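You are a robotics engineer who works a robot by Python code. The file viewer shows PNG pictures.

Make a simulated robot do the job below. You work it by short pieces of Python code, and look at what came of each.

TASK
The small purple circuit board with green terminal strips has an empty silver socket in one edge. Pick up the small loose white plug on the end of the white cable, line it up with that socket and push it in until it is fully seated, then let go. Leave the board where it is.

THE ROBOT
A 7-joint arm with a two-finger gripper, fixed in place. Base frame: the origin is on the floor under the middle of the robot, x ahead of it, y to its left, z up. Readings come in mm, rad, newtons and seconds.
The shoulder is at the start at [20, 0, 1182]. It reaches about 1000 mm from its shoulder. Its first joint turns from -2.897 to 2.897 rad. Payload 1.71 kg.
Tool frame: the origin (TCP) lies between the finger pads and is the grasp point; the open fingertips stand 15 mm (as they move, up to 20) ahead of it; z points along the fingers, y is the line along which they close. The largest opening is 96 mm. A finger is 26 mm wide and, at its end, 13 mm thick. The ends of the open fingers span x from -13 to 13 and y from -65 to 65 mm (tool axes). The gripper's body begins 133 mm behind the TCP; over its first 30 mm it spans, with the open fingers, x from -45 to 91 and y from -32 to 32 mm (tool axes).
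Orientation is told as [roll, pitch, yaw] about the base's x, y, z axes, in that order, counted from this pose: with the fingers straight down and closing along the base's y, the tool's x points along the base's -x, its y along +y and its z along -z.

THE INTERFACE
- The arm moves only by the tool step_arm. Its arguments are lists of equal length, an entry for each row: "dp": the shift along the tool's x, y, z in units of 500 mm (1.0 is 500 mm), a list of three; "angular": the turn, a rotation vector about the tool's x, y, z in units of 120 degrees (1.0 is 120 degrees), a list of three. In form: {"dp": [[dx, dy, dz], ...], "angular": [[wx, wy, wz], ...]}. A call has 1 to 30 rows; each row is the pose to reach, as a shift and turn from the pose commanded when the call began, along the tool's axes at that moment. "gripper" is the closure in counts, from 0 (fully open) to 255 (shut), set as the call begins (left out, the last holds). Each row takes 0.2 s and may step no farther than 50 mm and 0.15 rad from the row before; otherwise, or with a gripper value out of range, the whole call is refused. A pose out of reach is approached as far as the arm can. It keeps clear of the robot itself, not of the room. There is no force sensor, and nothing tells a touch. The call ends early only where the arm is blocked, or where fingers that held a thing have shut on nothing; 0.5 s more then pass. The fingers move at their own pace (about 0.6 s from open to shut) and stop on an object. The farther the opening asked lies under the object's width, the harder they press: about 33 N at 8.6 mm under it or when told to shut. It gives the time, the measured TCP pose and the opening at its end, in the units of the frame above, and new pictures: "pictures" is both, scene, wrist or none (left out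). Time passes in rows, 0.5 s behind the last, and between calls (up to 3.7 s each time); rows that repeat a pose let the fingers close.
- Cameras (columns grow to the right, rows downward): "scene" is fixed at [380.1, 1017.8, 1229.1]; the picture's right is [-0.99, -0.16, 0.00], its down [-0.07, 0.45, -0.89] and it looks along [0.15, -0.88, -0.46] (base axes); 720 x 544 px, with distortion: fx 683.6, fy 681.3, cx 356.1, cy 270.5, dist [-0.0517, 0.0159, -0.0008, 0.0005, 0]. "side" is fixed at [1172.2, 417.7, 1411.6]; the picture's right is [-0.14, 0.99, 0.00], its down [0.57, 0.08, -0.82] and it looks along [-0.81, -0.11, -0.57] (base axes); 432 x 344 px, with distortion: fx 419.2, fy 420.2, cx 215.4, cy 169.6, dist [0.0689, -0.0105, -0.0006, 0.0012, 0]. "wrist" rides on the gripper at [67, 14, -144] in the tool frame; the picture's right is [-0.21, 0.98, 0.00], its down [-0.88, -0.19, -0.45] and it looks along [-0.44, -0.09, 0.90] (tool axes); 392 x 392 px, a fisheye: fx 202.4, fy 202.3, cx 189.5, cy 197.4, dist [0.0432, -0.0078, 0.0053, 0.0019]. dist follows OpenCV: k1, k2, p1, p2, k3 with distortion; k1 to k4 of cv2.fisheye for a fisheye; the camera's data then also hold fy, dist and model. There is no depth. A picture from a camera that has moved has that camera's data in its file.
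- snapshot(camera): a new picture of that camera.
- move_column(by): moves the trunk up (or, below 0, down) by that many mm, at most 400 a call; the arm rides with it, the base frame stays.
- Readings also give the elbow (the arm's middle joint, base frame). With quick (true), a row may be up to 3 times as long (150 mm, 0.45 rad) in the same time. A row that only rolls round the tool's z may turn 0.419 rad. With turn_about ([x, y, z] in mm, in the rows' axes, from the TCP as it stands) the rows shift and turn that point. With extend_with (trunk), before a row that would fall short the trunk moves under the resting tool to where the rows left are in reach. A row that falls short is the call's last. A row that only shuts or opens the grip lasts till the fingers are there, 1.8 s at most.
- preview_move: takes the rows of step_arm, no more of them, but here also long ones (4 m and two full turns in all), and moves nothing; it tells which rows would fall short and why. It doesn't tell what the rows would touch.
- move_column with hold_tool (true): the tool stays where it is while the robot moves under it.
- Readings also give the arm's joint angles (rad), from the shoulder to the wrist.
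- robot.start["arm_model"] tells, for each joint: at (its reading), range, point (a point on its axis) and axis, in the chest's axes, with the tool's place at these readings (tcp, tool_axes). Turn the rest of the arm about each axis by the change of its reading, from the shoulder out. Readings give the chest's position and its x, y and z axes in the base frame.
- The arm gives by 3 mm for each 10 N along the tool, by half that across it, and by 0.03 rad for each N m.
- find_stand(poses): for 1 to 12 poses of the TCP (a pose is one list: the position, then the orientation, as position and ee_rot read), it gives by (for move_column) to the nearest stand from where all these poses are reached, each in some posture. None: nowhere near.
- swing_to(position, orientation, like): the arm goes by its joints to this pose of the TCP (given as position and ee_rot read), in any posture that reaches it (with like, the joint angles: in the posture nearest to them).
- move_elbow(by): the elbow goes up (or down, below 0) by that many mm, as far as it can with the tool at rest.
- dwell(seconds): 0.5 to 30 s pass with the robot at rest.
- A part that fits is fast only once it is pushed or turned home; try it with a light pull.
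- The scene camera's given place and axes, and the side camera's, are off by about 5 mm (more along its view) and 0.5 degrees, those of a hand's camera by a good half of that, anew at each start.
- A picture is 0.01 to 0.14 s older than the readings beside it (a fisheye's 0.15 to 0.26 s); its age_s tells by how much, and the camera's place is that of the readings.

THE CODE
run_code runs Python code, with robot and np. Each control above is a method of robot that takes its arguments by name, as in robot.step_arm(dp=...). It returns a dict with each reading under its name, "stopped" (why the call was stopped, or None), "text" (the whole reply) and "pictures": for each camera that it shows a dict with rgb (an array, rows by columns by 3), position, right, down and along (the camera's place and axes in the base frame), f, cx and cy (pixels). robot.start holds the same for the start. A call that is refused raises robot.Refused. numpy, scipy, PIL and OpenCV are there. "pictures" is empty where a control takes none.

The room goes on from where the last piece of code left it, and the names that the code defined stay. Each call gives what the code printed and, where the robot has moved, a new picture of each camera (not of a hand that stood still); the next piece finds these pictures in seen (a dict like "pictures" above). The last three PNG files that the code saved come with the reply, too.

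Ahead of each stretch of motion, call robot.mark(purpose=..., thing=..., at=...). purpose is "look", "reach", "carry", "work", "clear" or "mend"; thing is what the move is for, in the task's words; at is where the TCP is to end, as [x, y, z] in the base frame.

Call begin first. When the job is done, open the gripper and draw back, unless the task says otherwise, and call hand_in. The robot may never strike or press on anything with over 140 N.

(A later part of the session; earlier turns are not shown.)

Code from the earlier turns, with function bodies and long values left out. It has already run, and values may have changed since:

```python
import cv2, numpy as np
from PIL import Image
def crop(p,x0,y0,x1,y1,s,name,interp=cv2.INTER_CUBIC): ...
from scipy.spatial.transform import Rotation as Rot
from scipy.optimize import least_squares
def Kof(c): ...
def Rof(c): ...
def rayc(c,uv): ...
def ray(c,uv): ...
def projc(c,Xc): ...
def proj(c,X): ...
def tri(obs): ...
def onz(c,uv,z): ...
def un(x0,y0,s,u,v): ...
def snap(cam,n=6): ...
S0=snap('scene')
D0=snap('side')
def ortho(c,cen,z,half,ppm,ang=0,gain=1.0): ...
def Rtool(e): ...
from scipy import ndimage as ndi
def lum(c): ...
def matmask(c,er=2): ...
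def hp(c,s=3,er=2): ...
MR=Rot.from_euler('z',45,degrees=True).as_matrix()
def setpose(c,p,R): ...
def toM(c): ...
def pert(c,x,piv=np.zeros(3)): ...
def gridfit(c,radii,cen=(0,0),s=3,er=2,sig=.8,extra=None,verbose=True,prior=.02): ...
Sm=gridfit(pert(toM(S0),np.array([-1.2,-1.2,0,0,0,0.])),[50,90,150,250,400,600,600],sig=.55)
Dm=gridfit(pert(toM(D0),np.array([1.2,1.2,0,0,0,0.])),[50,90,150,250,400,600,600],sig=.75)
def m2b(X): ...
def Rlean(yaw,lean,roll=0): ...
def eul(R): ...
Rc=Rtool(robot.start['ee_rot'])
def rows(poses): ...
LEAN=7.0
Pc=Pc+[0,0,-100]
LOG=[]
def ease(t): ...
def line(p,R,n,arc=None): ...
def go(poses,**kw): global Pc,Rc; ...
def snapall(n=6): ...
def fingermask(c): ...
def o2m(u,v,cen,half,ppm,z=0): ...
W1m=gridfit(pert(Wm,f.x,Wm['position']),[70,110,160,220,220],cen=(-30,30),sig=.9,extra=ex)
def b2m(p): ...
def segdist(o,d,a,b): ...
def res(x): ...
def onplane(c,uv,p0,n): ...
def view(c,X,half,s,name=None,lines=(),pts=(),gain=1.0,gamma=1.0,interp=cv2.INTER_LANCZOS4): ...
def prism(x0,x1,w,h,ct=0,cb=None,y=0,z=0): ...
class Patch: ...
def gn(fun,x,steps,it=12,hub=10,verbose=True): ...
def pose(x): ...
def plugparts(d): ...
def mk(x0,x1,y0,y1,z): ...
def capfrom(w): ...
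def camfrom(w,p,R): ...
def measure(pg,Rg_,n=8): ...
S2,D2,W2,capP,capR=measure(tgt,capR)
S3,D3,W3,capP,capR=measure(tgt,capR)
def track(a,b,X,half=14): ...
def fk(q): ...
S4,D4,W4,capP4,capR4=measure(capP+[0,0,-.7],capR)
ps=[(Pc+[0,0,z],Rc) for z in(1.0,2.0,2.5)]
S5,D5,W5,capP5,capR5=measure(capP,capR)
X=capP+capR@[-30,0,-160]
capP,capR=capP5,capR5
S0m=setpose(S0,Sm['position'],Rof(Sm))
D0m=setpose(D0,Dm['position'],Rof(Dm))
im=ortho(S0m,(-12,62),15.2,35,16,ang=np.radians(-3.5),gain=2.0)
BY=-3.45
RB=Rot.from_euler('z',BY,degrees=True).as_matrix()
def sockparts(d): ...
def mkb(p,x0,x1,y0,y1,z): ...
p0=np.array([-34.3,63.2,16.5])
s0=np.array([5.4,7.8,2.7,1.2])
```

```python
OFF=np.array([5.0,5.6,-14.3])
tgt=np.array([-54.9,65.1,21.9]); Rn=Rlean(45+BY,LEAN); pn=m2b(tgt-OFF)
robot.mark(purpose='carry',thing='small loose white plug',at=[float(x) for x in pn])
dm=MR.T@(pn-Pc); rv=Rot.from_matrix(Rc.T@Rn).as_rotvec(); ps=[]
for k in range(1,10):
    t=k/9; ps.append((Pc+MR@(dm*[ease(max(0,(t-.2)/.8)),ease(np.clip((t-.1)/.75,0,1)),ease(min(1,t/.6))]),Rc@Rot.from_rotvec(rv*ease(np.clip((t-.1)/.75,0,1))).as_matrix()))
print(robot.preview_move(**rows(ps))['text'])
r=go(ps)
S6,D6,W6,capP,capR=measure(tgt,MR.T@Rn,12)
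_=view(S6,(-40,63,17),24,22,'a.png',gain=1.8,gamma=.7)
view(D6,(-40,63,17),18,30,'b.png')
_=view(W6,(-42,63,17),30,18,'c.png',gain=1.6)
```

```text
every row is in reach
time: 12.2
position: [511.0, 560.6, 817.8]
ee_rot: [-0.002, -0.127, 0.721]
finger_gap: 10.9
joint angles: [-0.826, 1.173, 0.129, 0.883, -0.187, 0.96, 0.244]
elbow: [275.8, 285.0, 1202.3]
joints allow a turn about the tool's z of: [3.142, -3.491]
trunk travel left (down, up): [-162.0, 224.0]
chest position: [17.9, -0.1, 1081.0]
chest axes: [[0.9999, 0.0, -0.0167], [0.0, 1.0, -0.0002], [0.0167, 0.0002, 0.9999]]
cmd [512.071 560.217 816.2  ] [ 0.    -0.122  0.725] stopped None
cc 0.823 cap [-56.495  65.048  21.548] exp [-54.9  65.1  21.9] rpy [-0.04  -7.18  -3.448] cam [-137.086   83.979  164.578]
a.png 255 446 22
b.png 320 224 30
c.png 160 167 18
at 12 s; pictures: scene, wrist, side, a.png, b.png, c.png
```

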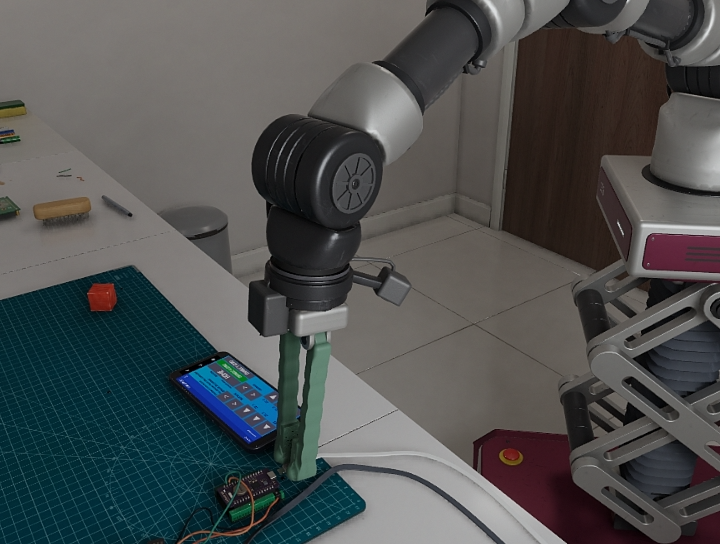

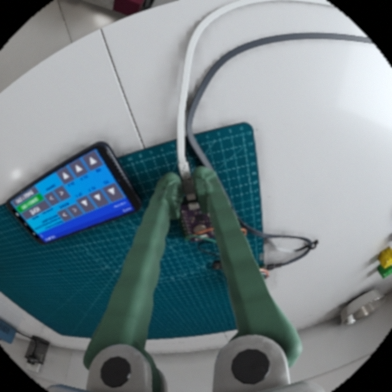

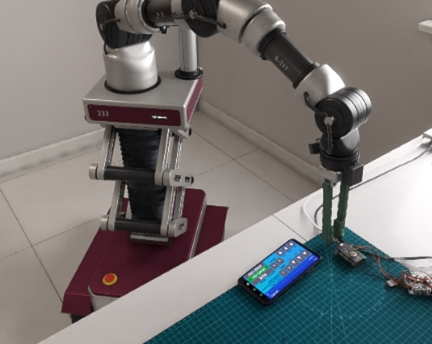

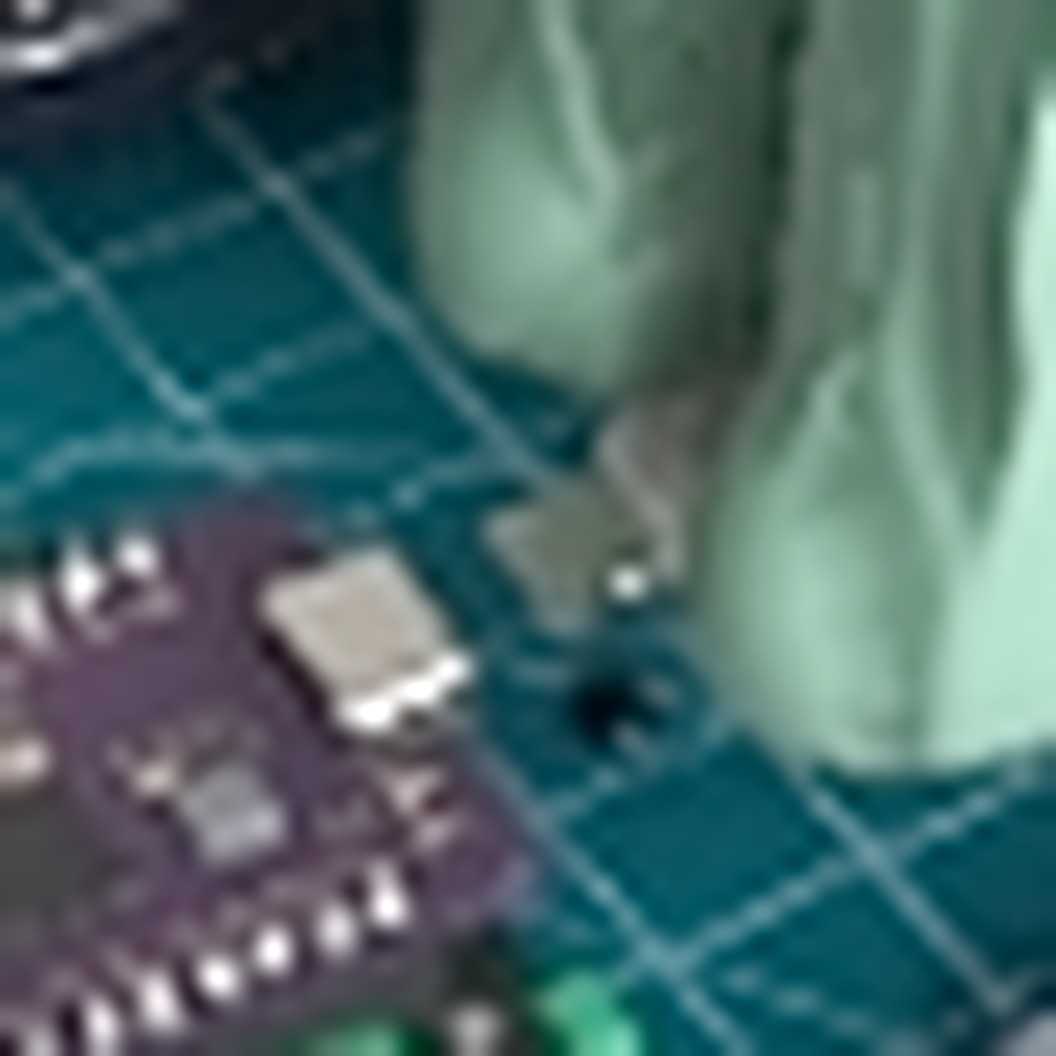

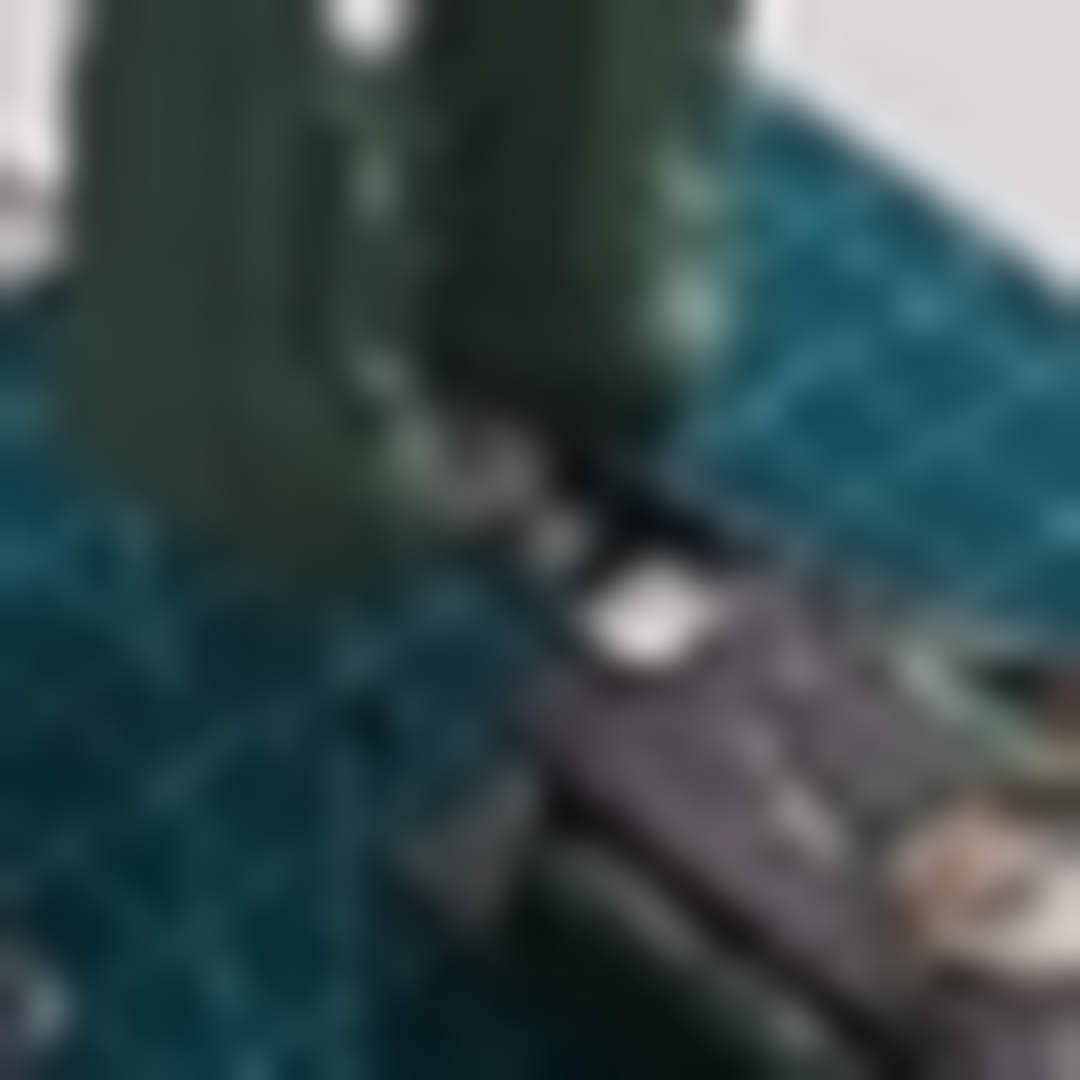

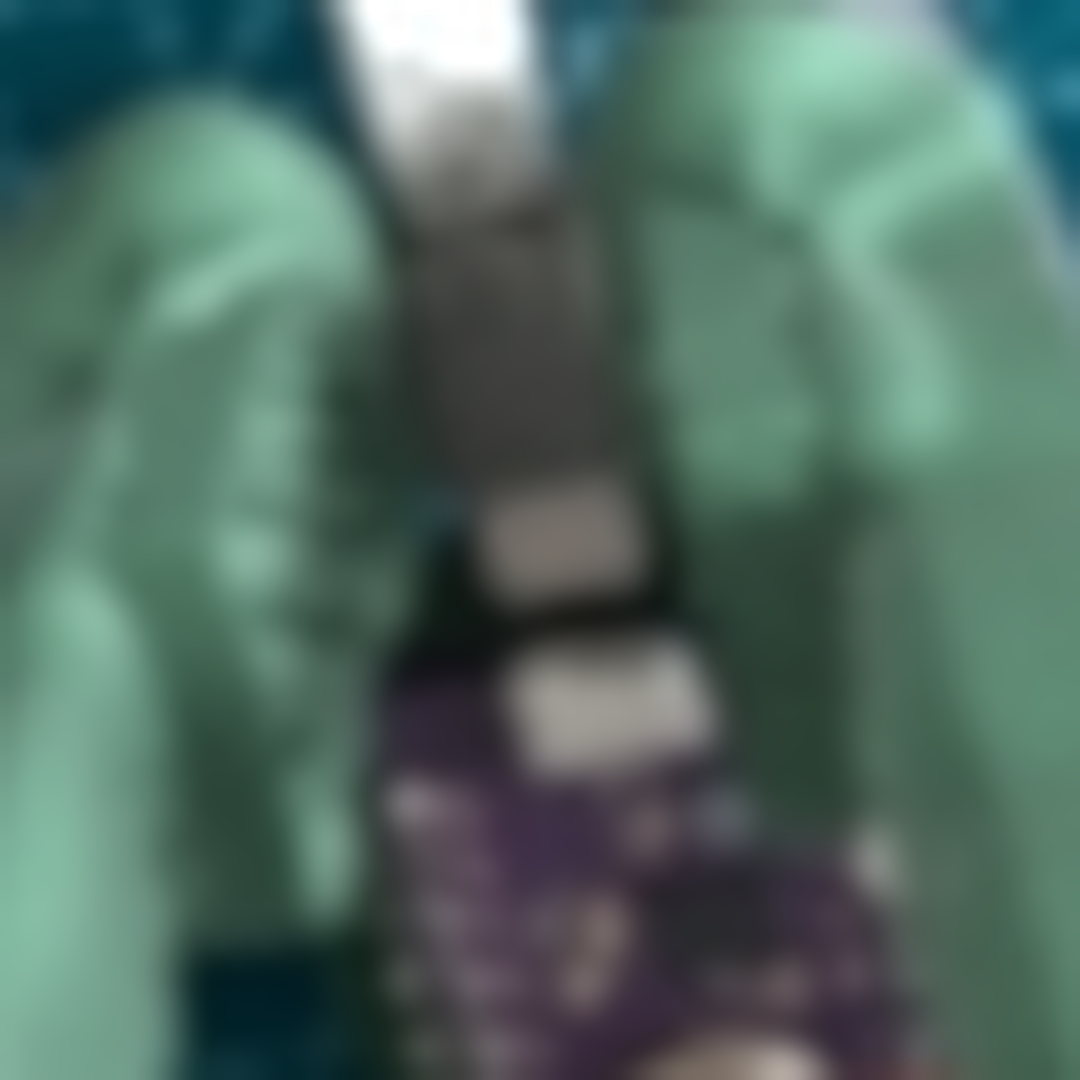

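```python
def orth2(c,p,R,z,xr,yr,ppm=24,gain=1.6,gamma=.8,grid=True):
    a,b=np.meshgrid(np.arange(xr[0],xr[1],1/ppm),-np.arange(-yr,yr,1/ppm))
    X=p+np.c_[a.ravel(),b.ravel(),np.full(a.size,z)]@R.T; uv=proj(c,X).reshape(*a.shape,2).astype(np.float32)
    im=cv2.remap(c['f32'],uv[...,0],uv[...,1],cv2.INTER_LANCZOS4); im=np.ascontiguousarray((np.clip(im*gain/255,0,1)**gamma*255).astype(np.uint8))
    if grid:
        for y in(-4,0,4):
            for x in range(int(xr[0]),int(xr[1])): cv2.circle(im,(int((x-xr[0])*ppm),int((yr-y)*ppm)),2 if x%5==0 else 1,(255,255,0) if x else (255,0,0),-1)
    return im
ps0=np.array([-33.9,63.3,16.45])
l5=LOG[-2]; l6=LOG[-1]
# the same hand-fixed plane, before and after the lift
Rrel=l5['capR']@l6['capR'].T; p5=l5['cap']+Rrel@(ps0-l6['cap'])
Image.fromarray(np.vstack([orth2(W5,p5,Rrel@RB,1.1,(-45,9),8,22),orth2(W6,ps0,RB,1.1,(-45,9),8,22)])).save('a.png')
Image.fromarray(np.vstack([orth2(S5,p5,Rrel@RB,1.1,(-22,9),9,30,2),orth2(S6,ps0,RB,1.1,(-22,9),9,30,2)])).save('b.png')
Image.fromarray(np.hstack([cv2.resize(np.clip(w['f32'][145:215,170:215]*1.3,0,255).astype(np.uint8),None,fx=14,fy=14,interpolation=cv2.INTER_LANCZOS4) for w in(W5,W6)])).save('c.png')
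```

```text
at 12 s; pictures: a.png, b.png, c.png
```

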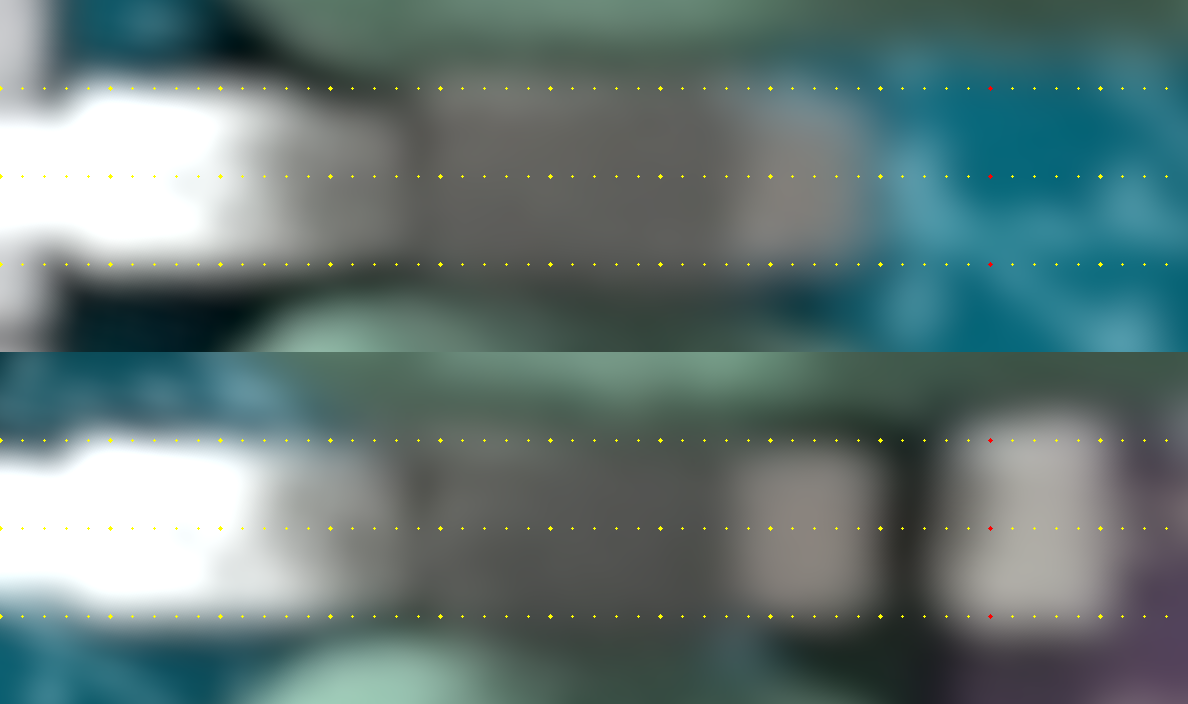

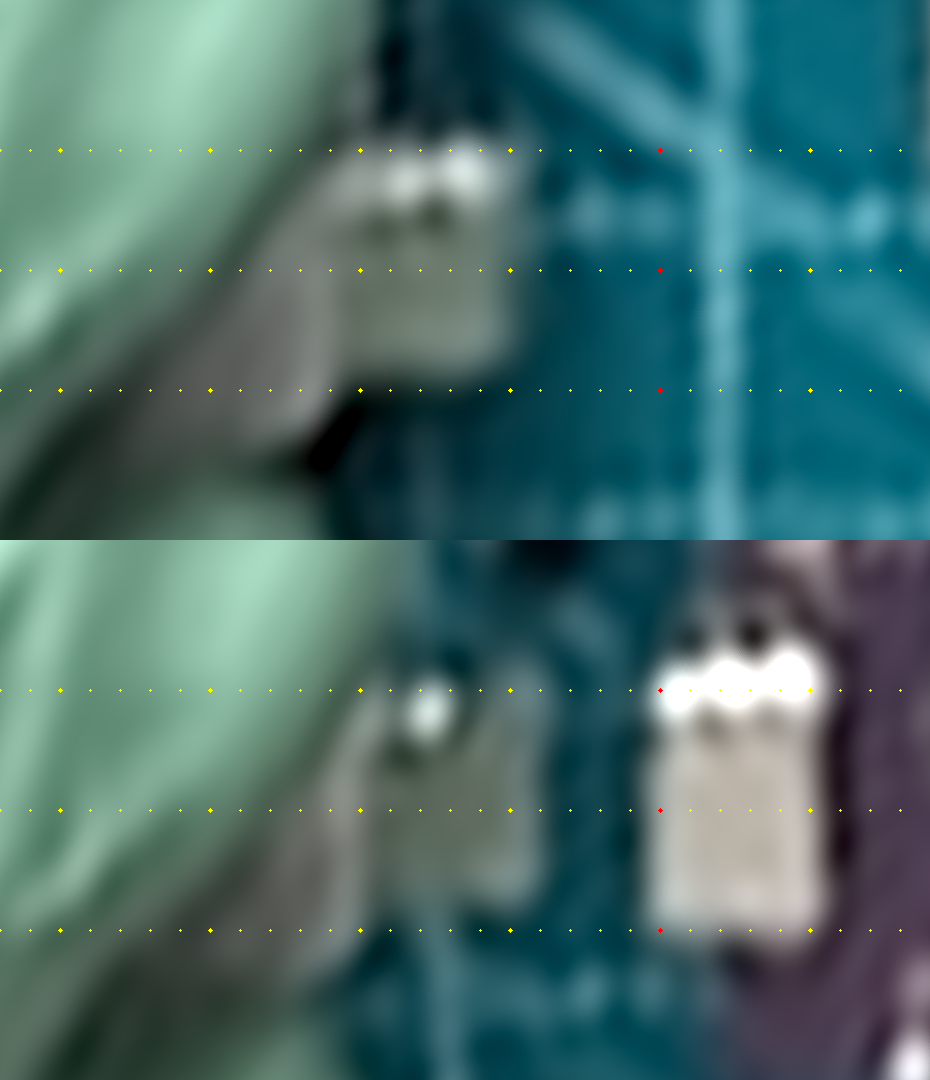

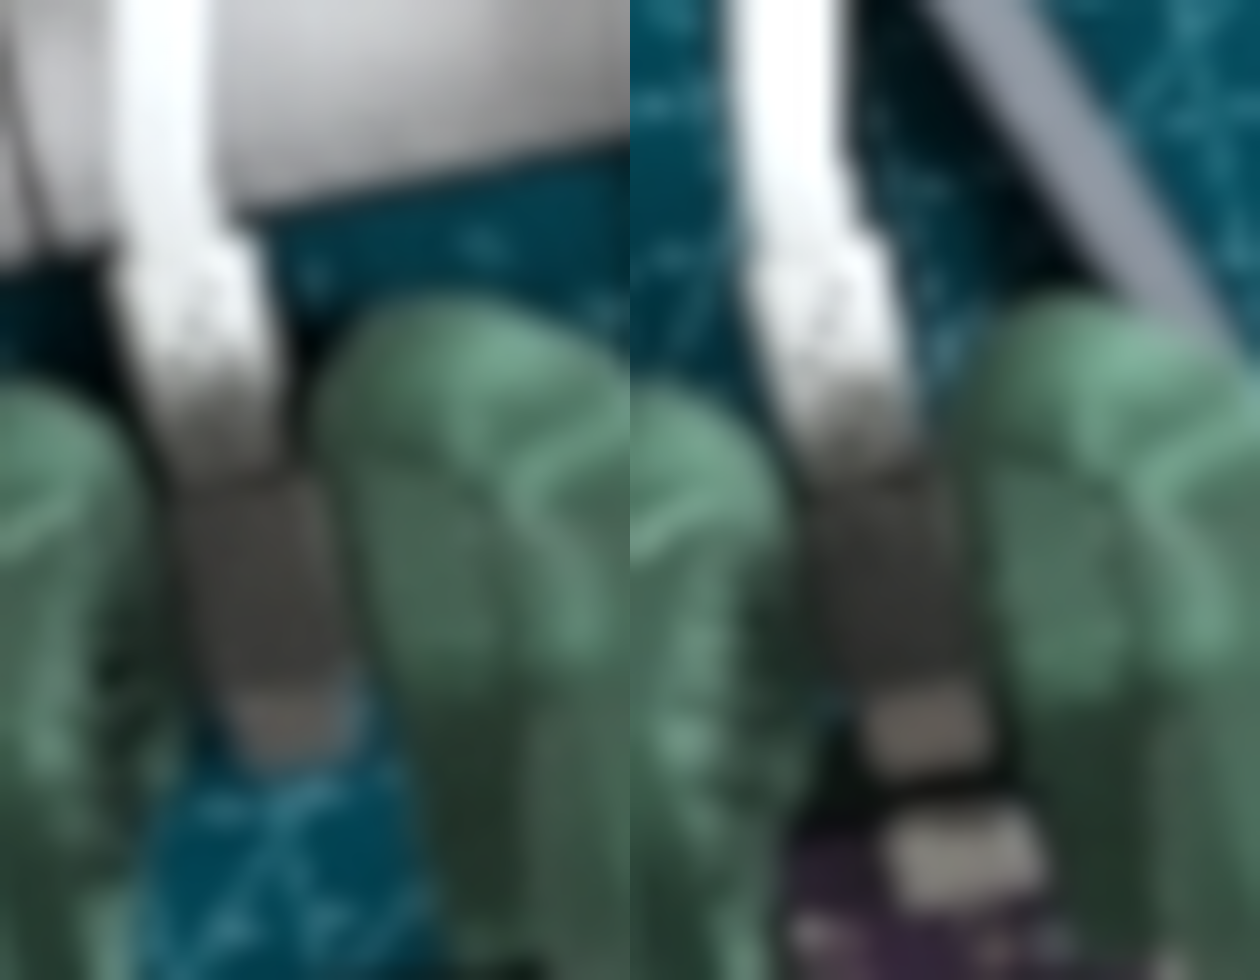

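```python
def prof(c,p,z,xr,yr,axis,gam,ch=0):
    a,b=np.meshgrid(np.arange(xr[0],xr[1]+1e-6,.05),np.arange(yr[0],yr[1]+1e-6,.05))
    X=p+np.c_[a.ravel(),b.ravel(),np.full(a.size,z)]@RB.T; uv=proj(c,X)
    v=ndi.map_coordinates(255*(c['f32'][...,ch]/255)**gam,[uv[:,1],uv[:,0]],order=3).reshape(a.shape)
    return (a[0],v.mean(0)) if axis==0 else (b[:,0],v.mean(1))
def edges(t,v,win):
    g=np.gradient(v,t); o=[]
    for a,b,s in win:
        k=(t>a)&(t<b); w=np.clip(s*g[k]-.4*(s*g[k]).max(),0,None); o.append((w*t[k]).sum()/w.sum())
    return np.array(o)
for gam in(1,2.2):
    e1=edges(*prof(W6,ps0,1.1,(-9.5,-6.5),(-7,7),1,gam),[(-6,-2,1),(2,6,-1)]); e2=edges(*prof(W6,ps0,1.1,(.5,4),(-7,7),1,gam),[(-6.5,-2,1),(2,6.8,-1)])
    e3=edges(*prof(W6,ps0,1.1,(-15,9),(-2,2),0,gam),[(-14,-9,1),(-7.5,-3.7,-1),(-3.7,-.5,1),(3,8,-1)]); e4=edges(*prof(W6,ps0,1.1,(-40,-36),(-7,7),1,gam),[(-6.5,-2,1),(2,6.8,-1)])
    print(gam,'W plug',e1,e1.mean(),'sock',e2,e2.mean(),'x',e3,'relief',e4,e4.mean())
    print('  S far edges plug',edges(*prof(S6,ps0,1.1,(-8.5,-5),(-7,7),1,gam),[(-6,-2,1)]),'sock',edges(*prof(S6,ps0,1.1,(.5,4.5),(-7,7),1,gam),[(-6,-2,1)]),'x',edges(*prof(S6,ps0,1.1,(-15,9),(-2.5,2),0,gam),[(-6,-2.5,-1),(-2,1.5,1),(3,8,-1)]))
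for xr in((-9,-5),(.5,4.5)):
    t,v=prof(S6,ps0,1.1,xr,(-7,9),1,1); print(np.c_[t,v][::10].T.round(1))
pp=np.array([-55.6,42.85,3.45]); RBs=RB; RB=np.eye(3)
for c in(S0m,S3,S5):
    t,v=prof(c,pp,.9,(-4.5,-1),(-7,9),1,1); print(v[::10].round(0),edges(t,v,[(-6,-2,1)]),t[v.argmax()])
RB=RBs
def sock2(d):
    L,W,H,e=d; w=.35
    return [prism(0,L,W,.7,.35,0,z=H/2-.35),prism(0,L,W,w,z=-H/2+w/2),prism(0,L,w,H-.7,y=W/2-w/2,z=-.35),prism(0,L,w,H-.7,y=-W/2+w/2,z=-.35),prism(e,50,27.5,1.6,z=-H/2-.8)]
def plug2(d):
    Ls,Ws,Hs=d
    return [prism(-Ls,0,Ws,Hs,.35,.6),prism(-Ls-14,-Ls,11,6.4,1.5)]
for gam in(1.,1.6,2.2):
    QS=Patch(S6,ps0+[-3,0,1],16,(.3,.3,1.0),mkb(ps0,-12,8,-6.5,6.5,1.1),ss=8,gam=gam,bg=S3['f32'])
    fm=ndi.binary_dilation((S6['f32'][...,1]>1.22*S6['f32'][...,2])&(S6['f32'][...,1]>1.3*S6['f32'][...,0]))[QS.y0:QS.y0+QS.n,QS.x0:QS.x0+QS.n]
    X=((onz(S6,QS.uv,ps0[2]+1.1)-ps0)@RB).reshape(QS.n,QS.n,3); QS.m&=~(X[...,1]>3+(X[...,0]+11.3)*1.3); QS.bg=None
    QW=Patch(W6,ps0+[-3,0,1],16,(1.,.3,1.5),mkb(ps0,-14,8,-6.3,6.5,1.1),ss=6,gam=gam)
    def objs(x): return [(ps0+RB@x[:3],RB,sock2(x[6:10])),(ps0+RB@(x[:3]+x[3:6]),RB,plug2(x[10:13]))]
    dd=np.array([5.3,8.2,2.8,1.0,6.3,6.85,1.8,.3,.3,1,.3])
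    def fun(x):
        o=objs(x); return np.r_[QS.res(o,(x[13],x[14],1.))*gam,QW.res(o,(x[15],x[16],1.5))*gam*1.5,(x[6:]-dd)*[10,10,30,10,10,30,100,50,50,50,50]]
    xj=gn(fun,np.r_[0,0,0,-4.8,-.3,0,dd],[.08]*13+[.05]*4,it=20,hub=6)
    QS.psf=(xj[13],xj[14],1.);QW.psf=(xj[15],xj[16],1.5)
    if gam!=1.6: Image.fromarray(np.hstack([q.show(objs(xj),gain=1.7) for q in(QS,QW)])).save('a%d.png'%gam)
```

```text
1 W plug [-4.074  3.572] -0.2509448441846125 sock [-4.427  4.928] 0.2504218701235188 x [-11.364  -5.343  -1.889   5.253] relief [-3.995  3.946] -0.02449757157909671
  S far edges plug [-3.081] sock [-4.075] x [-4.008 -0.307  5.244]
2.2 W plug [-3.56  3.22] -0.16969454270909234 sock [-4.005  4.564] 0.27957417478916957 x [-11.076  -5.85   -1.263   4.864] relief [-3.382  3.552] 0.08542962854119485
  S far edges plug [-2.974] sock [-3.89] x [-4.14  -0.016  5.052]
[[-7.  -6.5 -6.  -5.5 -5.  -4.5 -4.  -3.5 -3.  -2.5 -2.  -1.5 -1.  -0.5 -0.   0.5  1.   1.5  2.   2.5  3.   3.5  4.   4.5  5.   5.5  6.   6.5  7.   7.5  8.
   8.5  9. ]
 [10.9 13.3 14.1 13.  11.2  9.8 10.9 16.9 26.9 35.8 39.2 38.4 37.  36.3 36.1 35.8 34.6 31.9 31.7 39.  49.  48.5 34.1 17.5  9.2  8.5 10.5 12.  12.3 12.  12.
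  13.1 15.8]]
[[ -7.   -6.5  -6.   -5.5  -5.   -4.5  -4.   -3.5  -3.   -2.5  -2.   -1.5  -1.   -0.5  -0.    0.5   1.    1.5   2.    2.5   3.    3.5   4.    4.5   5.    5.5
    6.    6.5   7.    7.5   8.    8.5   9. ]
 [ 20.   21.   19.9  17.6  20.2  34.8  59.   81.2  92.1  92.8  90.1  88.3  88.1  88.7  88.4  87.7  88.1  88.4  84.   76.6  82.3 114.1 150.  146.   97.1  48.4
   31.3  31.9  28.6  21.9  21.5  27.9  31.9]]
[  8.   7.   8.   8.   7.   7.  16.  35.  60.  79.  86.  86.  84.  83.  83.  84.  83.  77.  75.  90. 119. 132. 108.  63.  30.  18.  17.  17.  19.  19.  15.
  10.   6.] [-3.278] 3.4499999999999638
[ 4.  4.  5.  5.  3.  3.  6. 17. 33. 44. 49. 48. 47. 46. 47. 48. 48. 43. 42. 55. 80. 94. 78. 44. 17.  8.  7.  7.  7.  7.  5.  3.  1.] [-3.233] 3.4999999999999627
[ 3.  3.  3.  1. -0.  2. 11. 25. 37. 44. 45. 43. 41. 41. 41. 39. 34. 34. 48. 70. 79. 65. 38. 17.  8.  7.  7.  5.  5.  6.  8.  9.  9.] [-3.575] 2.9499999999999638
rms 5.08 it 4 
 x [-0.041  0.139  0.071 -5.007 -0.901 -0.685  5.289  8.22   2.848  0.886  6.919  7.015  1.869  0.256  0.512  1.055  0.308] 
 sd [0.062 0.072 0.087 0.149 0.18  0.19  0.108 0.082 0.131 0.315 0.233 0.188 0.168 0.05  0.209 0.092 0.246]
rms 4.66 it 5 
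 x [ 0.045  0.043  0.043 -5.223 -0.941 -0.78   5.125  8.183  2.692  1.303  6.716  7.071  1.869  0.23   0.513  1.058  0.371] 
 sd [0.047 0.057 0.071 0.138 0.191 0.187 0.067 0.073 0.103 0.467 0.231 0.192 0.156 0.038 0.17  0.081 0.233]
rms 3.84 it 5 
 x [ 0.033 -0.019 -0.024 -5.336 -0.815 -0.705  5.001  8.069  2.64   1.363  6.555  6.81   1.821  0.239  0.404  1.01   0.393] 
 sd [0.036 0.052 0.061 0.161 0.209 0.218 0.067 0.065 0.095 0.584 0.244 0.208 0.114 0.028 0.13  0.073 0.209]
at 12 s; pictures: a1.png, a2.png
```

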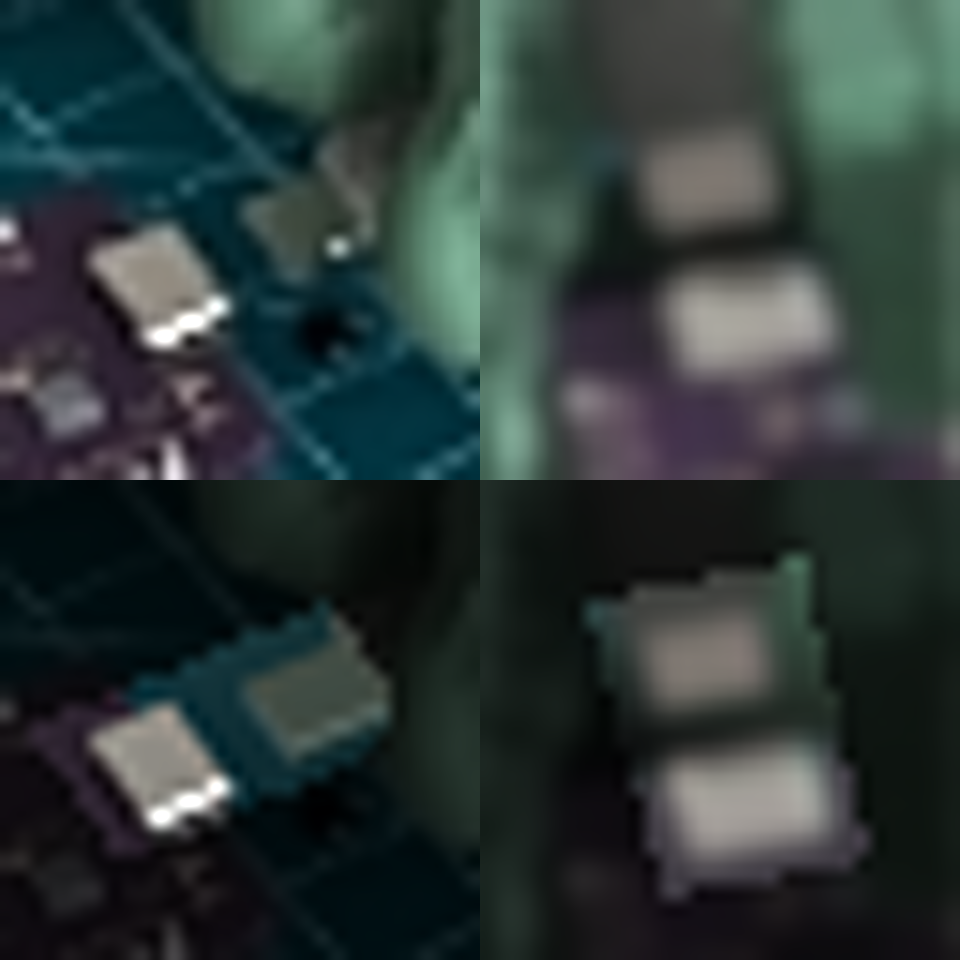

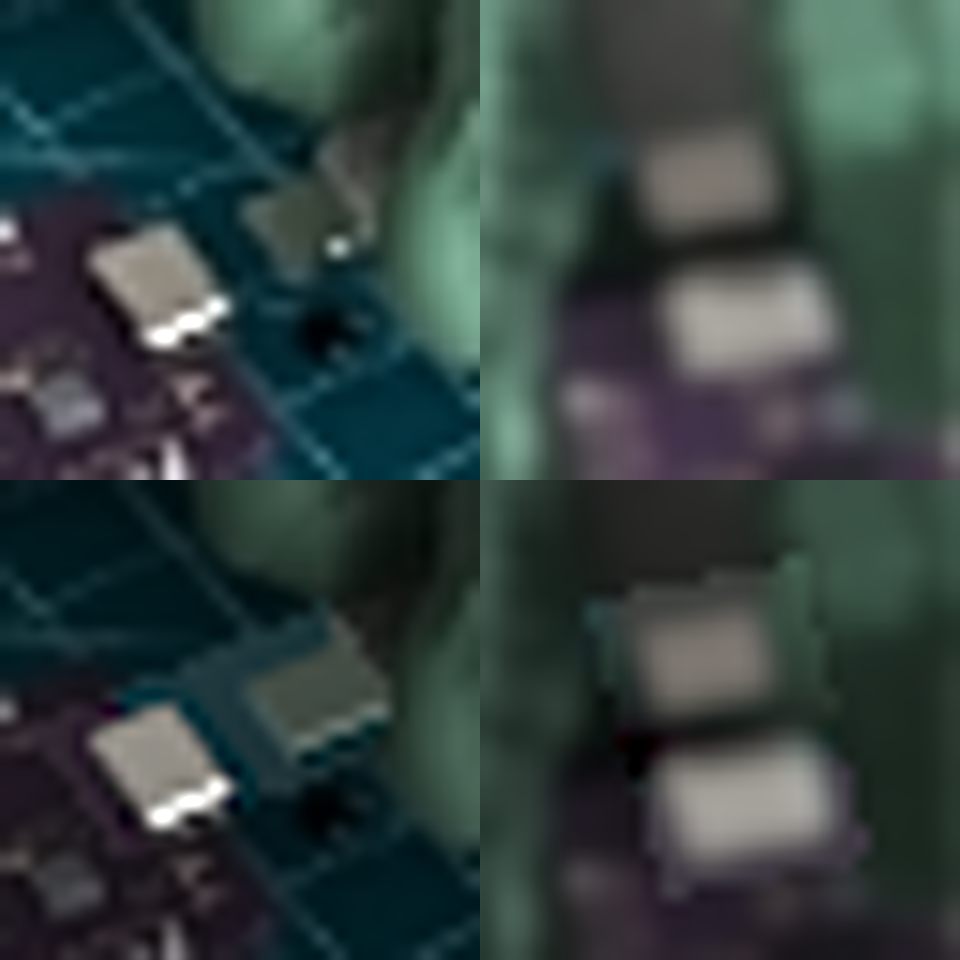

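```python
tip6=np.array([-5.0,-0.43,0.0])   # plug tip from the mouth, socket axes
REF=dict(S=S6,W=W6,cap=l6['cap'],R=l6['capR'])
tipM=ps0+RB@tip6; tipT=REF['R'].T@(tipM-REF['cap'])
def track2(a,b,uv,guess,half=7,ch=None):
    u,v=np.round(uv).astype(int); A=lum(a) if ch is None else a['f32'][...,ch].copy();B=lum(b) if ch is None else b['f32'][...,ch].copy()
    A=cv2.GaussianBlur(A,(0,0),.8);B=cv2.GaussianBlur(B,(0,0),.8);T=A[v-half:v+half+1,u-half:u+half+1]
    V,U=np.mgrid[v-half:v+half+1,u-half:u+half+1]; Bs=ndi.spline_filter(B)
    f=least_squares(lambda x:(ndi.map_coordinates(Bs,[V+x[1],U+x[0]],prefilter=False)*x[2]+x[3]-T).ravel(),[*guess,1,0.],loss='soft_l1',f_scale=2)
    return f.x[:2]
def state(S,W,p,R):
    t=p+R@tipT; dw=t-W['position']; dw/=np.linalg.norm(dw); E=[]
    for loc in([-7,14,2],[-7,-12,0],[8,19,2]):
        X0=REF['cap']+REF['R']@loc;X1=p+R@loc;g=proj(S,X1)-proj(S,X0)
        E.append(track2(REF['S'],S,proj(S,X0),g,8,0)-g)
    E=np.array(E);e=np.median(E,0); X,rr=tri([(S,proj(S,t)+e),(W,proj(W,t))])
    b=np.array([track2(REF['S'],S,proj(S,ps0+RB@q),[0,0],9) for q in([14,4,0],[45,5,0])])
    print('tip(wrist only)',RB.T@(t-ps0),'tip(fused)',RB.T@(X-ps0),'resid',rr,'E',E.ravel(),'board shift px',b.ravel())
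    return RB.T@(X-ps0)
def show(S,D,W):
    Image.fromarray(np.vstack([orth2(W,ps0,RB,1.1,(-22,12),8,30),orth2(S,ps0,RB,1.1,(-22,12),9,30,2)])).save('a.png')
    Image.fromarray(np.hstack([view(S,ps0,24,12,gain=1.8,gamma=.7),view(W,ps0,24,12,gain=1.6)])).save('b.png')
def push(d,n=3,**kw):
    global capP,capR
    r=go(line(Pc+MR@RB@np.array(d,float),Rc,n),**kw)
    S,D,W,capP,capR=measure(capP+RB@np.array(d,float)*.7,capR,12)
    t=state(S,W,capP,capR); LOG[-1]['tip']=t; show(S,D,W); return S,D,W,t
robot.mark(purpose='carry',thing='small loose white plug',at=[float(x) for x in Pc+MR@RB@[3.8,.43,0]])
S7,D7,W7,t7=push([3.8,.43,0])
```

```text
time: 13.2
position: [514.3, 563.4, 819.4]
ee_rot: [-0.002, -0.127, 0.721]
finger_gap: 10.9
joint angles: [-0.827, 1.187, 0.131, 0.853, -0.185, 0.977, 0.243]
elbow: [277.8, 286.8, 1196.6]
joints allow a turn about the tool's z of: [3.142, -3.491]
trunk travel left (down, up): [-162.0, 224.0]
chest position: [17.8, -0.2, 1081.0]
chest axes: [[0.9999, 0.0, -0.0166], [0.0, 1.0, -0.0001], [0.0166, 0.0001, 0.9999]]
cmd [514.63  563.059 816.2  ] [ 0.    -0.122  0.725] stopped None
cc 0.815 cap [-52.551  65.995  21.086] exp [-53.822  65.188  21.548] rpy [-0.019 -7.132 -3.423] cam [-133.035   84.828  164.188]
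tip(wrist only) [-1.124  0.764 -0.478] tip(fused) [-1.584  0.749  0.389] resid [array([0.131, 0.083]), array([-0.085,  0.131])] E [ 0.151 -1.021  0.263 -1.132  0.347 -0.977] board shift px [-0.017 -0.009  0.002  0.   ]
at 13 s; pictures: scene, wrist, side, a.png, b.png
```

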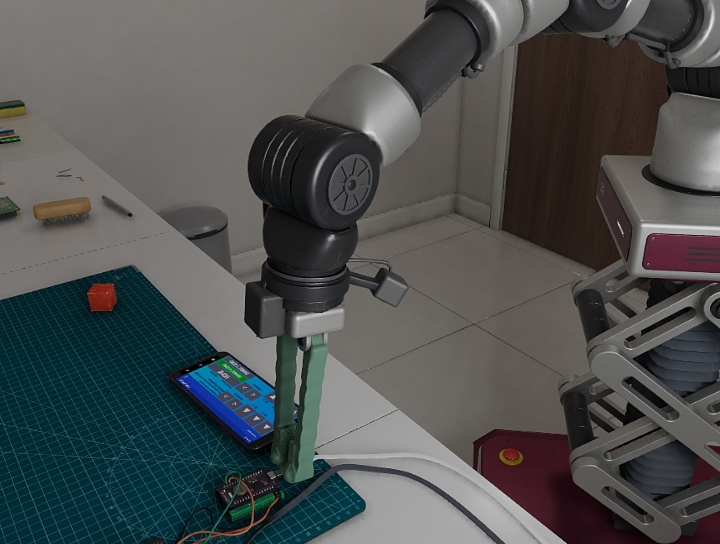

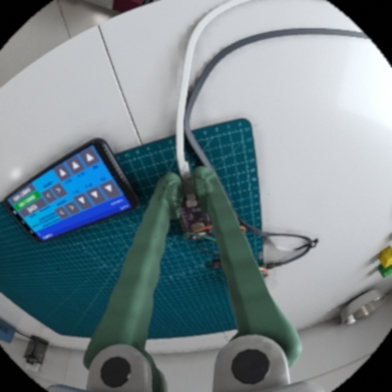

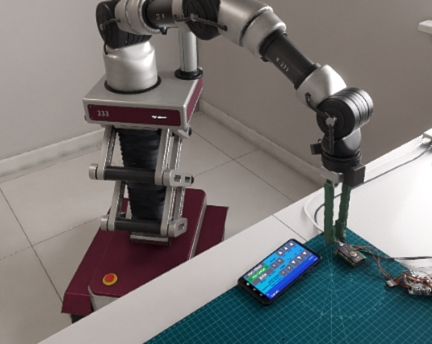

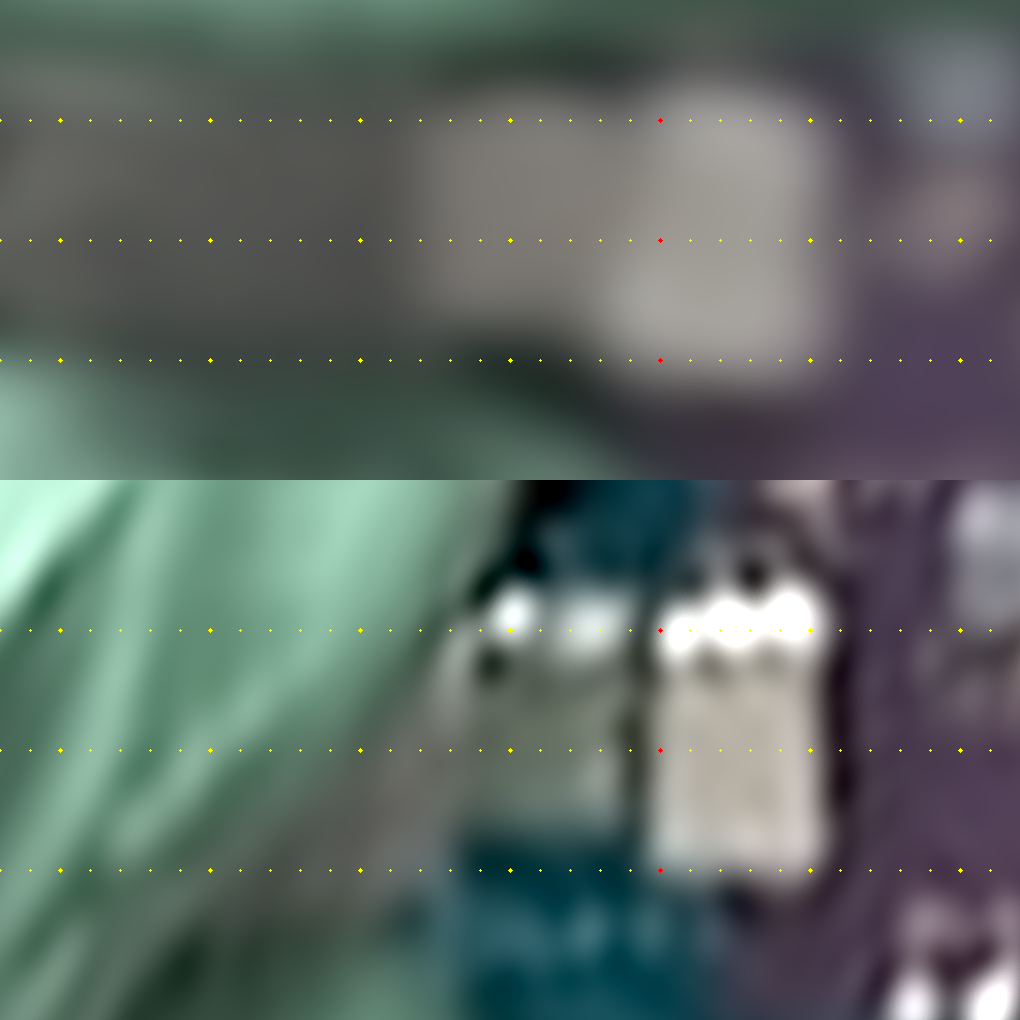

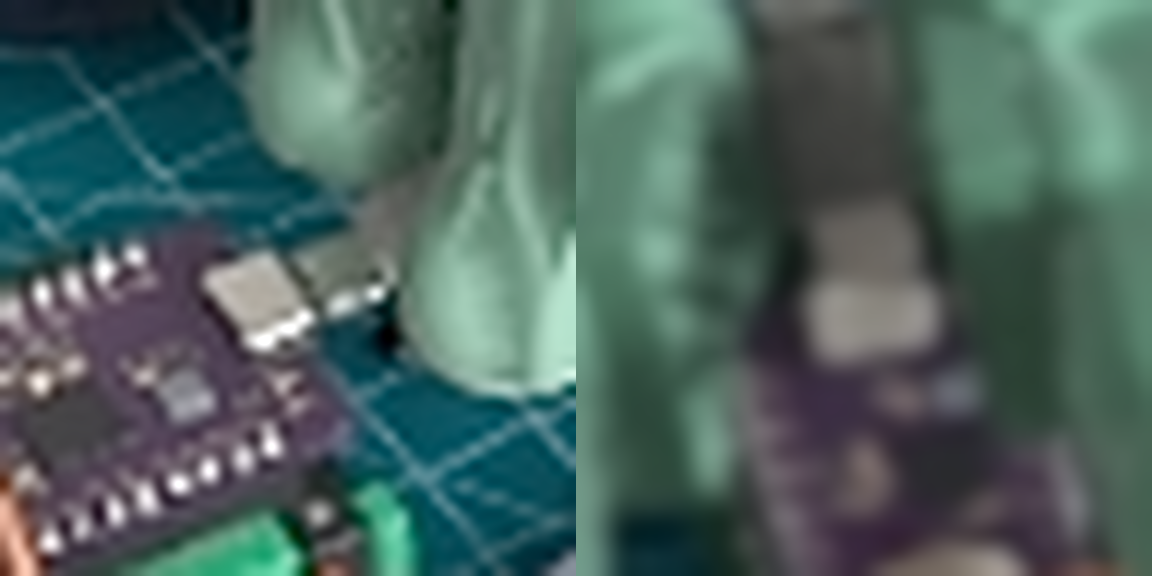

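```python
S7,D7,W7,capP,capR=measure(capP,capR,12); t7=state(S7,W7,capP,capR)
def direct(S,W,x):
    o=[]
    for gam in(1,2.2):
        e1=edges(*prof(W,ps0,1.1,(x-5,x-2.8),(-7,7),1,gam),[(-6,-1,1),(1.5,6.3,-1)]); e2=edges(*prof(W,ps0,1.1,(1,4),(-7,7),1,gam),[(-6.5,-2,1),(2,6.8,-1)])
        ex=edges(*prof(W,ps0,1.1,(-15,9),(-2,2),0,gam),[(x-9,x-4,1),(3,8,-1)])
        t,v=prof(S,ps0,1.1,(x-3.8,min(x,-1)),(-7,7),1,gam); a=edges(t,v,[(-6,-1,1)])[0];h=t[v.argmax()]
        t,v=prof(S,ps0,1.1,(.5,4.5),(-7,7),1,gam); b=edges(t,v,[(-6,-1,1)])[0];k=t[v.argmax()]
        dy=e1.mean()-e2.mean()+.04; ap=(a+h)/2-(b+k)/2
        print(gam,'W',e1,e2,ex,'S',np.array([a,h,b,k]),'dy %.2f dz %.2f'%(dy,dy-ap+.42))
direct(S6,W6,-5);direct(S7,W7,-1.5)
for l in LOG[-2:]: print(l['r']['joint angles'],RB.T@MR.T@(fk(l['r']['joint angles'])-fk(l6['r']['joint angles'])))
```

```text
cc 0.812 cap [-52.547  65.997  21.08 ] exp [-52.551  65.995  21.086] rpy [-0.023 -7.131 -3.424] cam [-133.028   84.839  164.183]
tip(wrist only) [-1.119  0.765 -0.483] tip(fused) [-1.58   0.75   0.385] resid [array([0.132, 0.083]), array([-0.086,  0.132])] E [ 0.158 -1.023  0.262 -1.141  0.35  -0.981] board shift px [-0.022 -0.012  0.001  0.   ]
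1 W [-4.046  3.568] [-4.428  4.958] [-11.364   5.253] S [-3.095  3.25  -4.075  4.2  ] dy -0.46 dz -0.06
2.2 W [-3.584  3.204] [-4.009  4.583] [-11.076   4.864] S [-2.982  3.3   -3.89   4.25 ] dy -0.44 dz 0.00
1 W [-2.807  4.813] [-4.588  4.87 ] [-7.853  5.213] S [-2.614  4.3   -4.089  4.2  ] dy 0.90 dz 0.53
2.2 W [-2.395  4.502] [-4.198  4.62 ] [-7.613  4.955] S [-2.268  4.35  -3.901  4.25 ] dy 0.88 dz 0.44
[-0.826, 1.173, 0.129, 0.883, -0.187, 0.96, 0.244] [0. 0. 0.]
[-0.827, 1.187, 0.131, 0.853, -0.185, 0.977, 0.243] [ 3.119  1.199 -0.382]
at 13 s; pictures: none, as the robot has not moved
```

```python
S8,D8,W8,t8=push([0.7,-.75,-.4],2); direct(S8,W8,t8[0])
```

```text
time: 13.9
position: [514.2, 563.8, 819.3]
ee_rot: [-0.003, -0.124, 0.721]
finger_gap: 10.9
joint angles: [-0.827, 1.19, 0.131, 0.846, -0.185, 0.981, 0.241]
elbow: [278.6, 287.9, 1196.5]
joints allow a turn about the tool's z of: [3.142, -3.491]
trunk travel left (down, up): [-162.0, 224.0]
chest position: [17.8, -0.3, 1081.0]
chest axes: [[0.9999, 0.0, -0.0166], [0.0, 1.0, 0.0], [0.0166, 0.0, 0.9999]]
cmd [515.651 562.962 815.8  ] [ 0.    -0.122  0.725] stopped None
cc 0.825 cap [-51.527  65.482  21.26 ] exp [-52.089  65.444  20.8  ] rpy [-0.032 -7.115 -3.448] cam [-131.957   84.38   164.385]
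tip(wrist only) [-0.073  0.304 -0.308] tip(fused) [-0.58   0.41   0.387] resid [array([-0.047, -0.03 ]), array([ 0.031, -0.047])] E [ 0.485 -0.738  0.563 -0.703  0.708 -0.627] board shift px [-0.052 -0.003 -0.018  0.002]
1 W [-3.295  4.571] [-4.708  4.64 ] [-6.576  5.285] S [-2.78   3.95  -4.087  4.25 ] dy 0.71 dz 0.63
2.2 W [-2.853  4.307] [-4.34  4.43] [-6.284  5.003] S [-2.361  3.9   -3.913  4.3  ] dy 0.72 dz 0.57
at 14 s; pictures: scene, wrist, side, a.png, b.png
```

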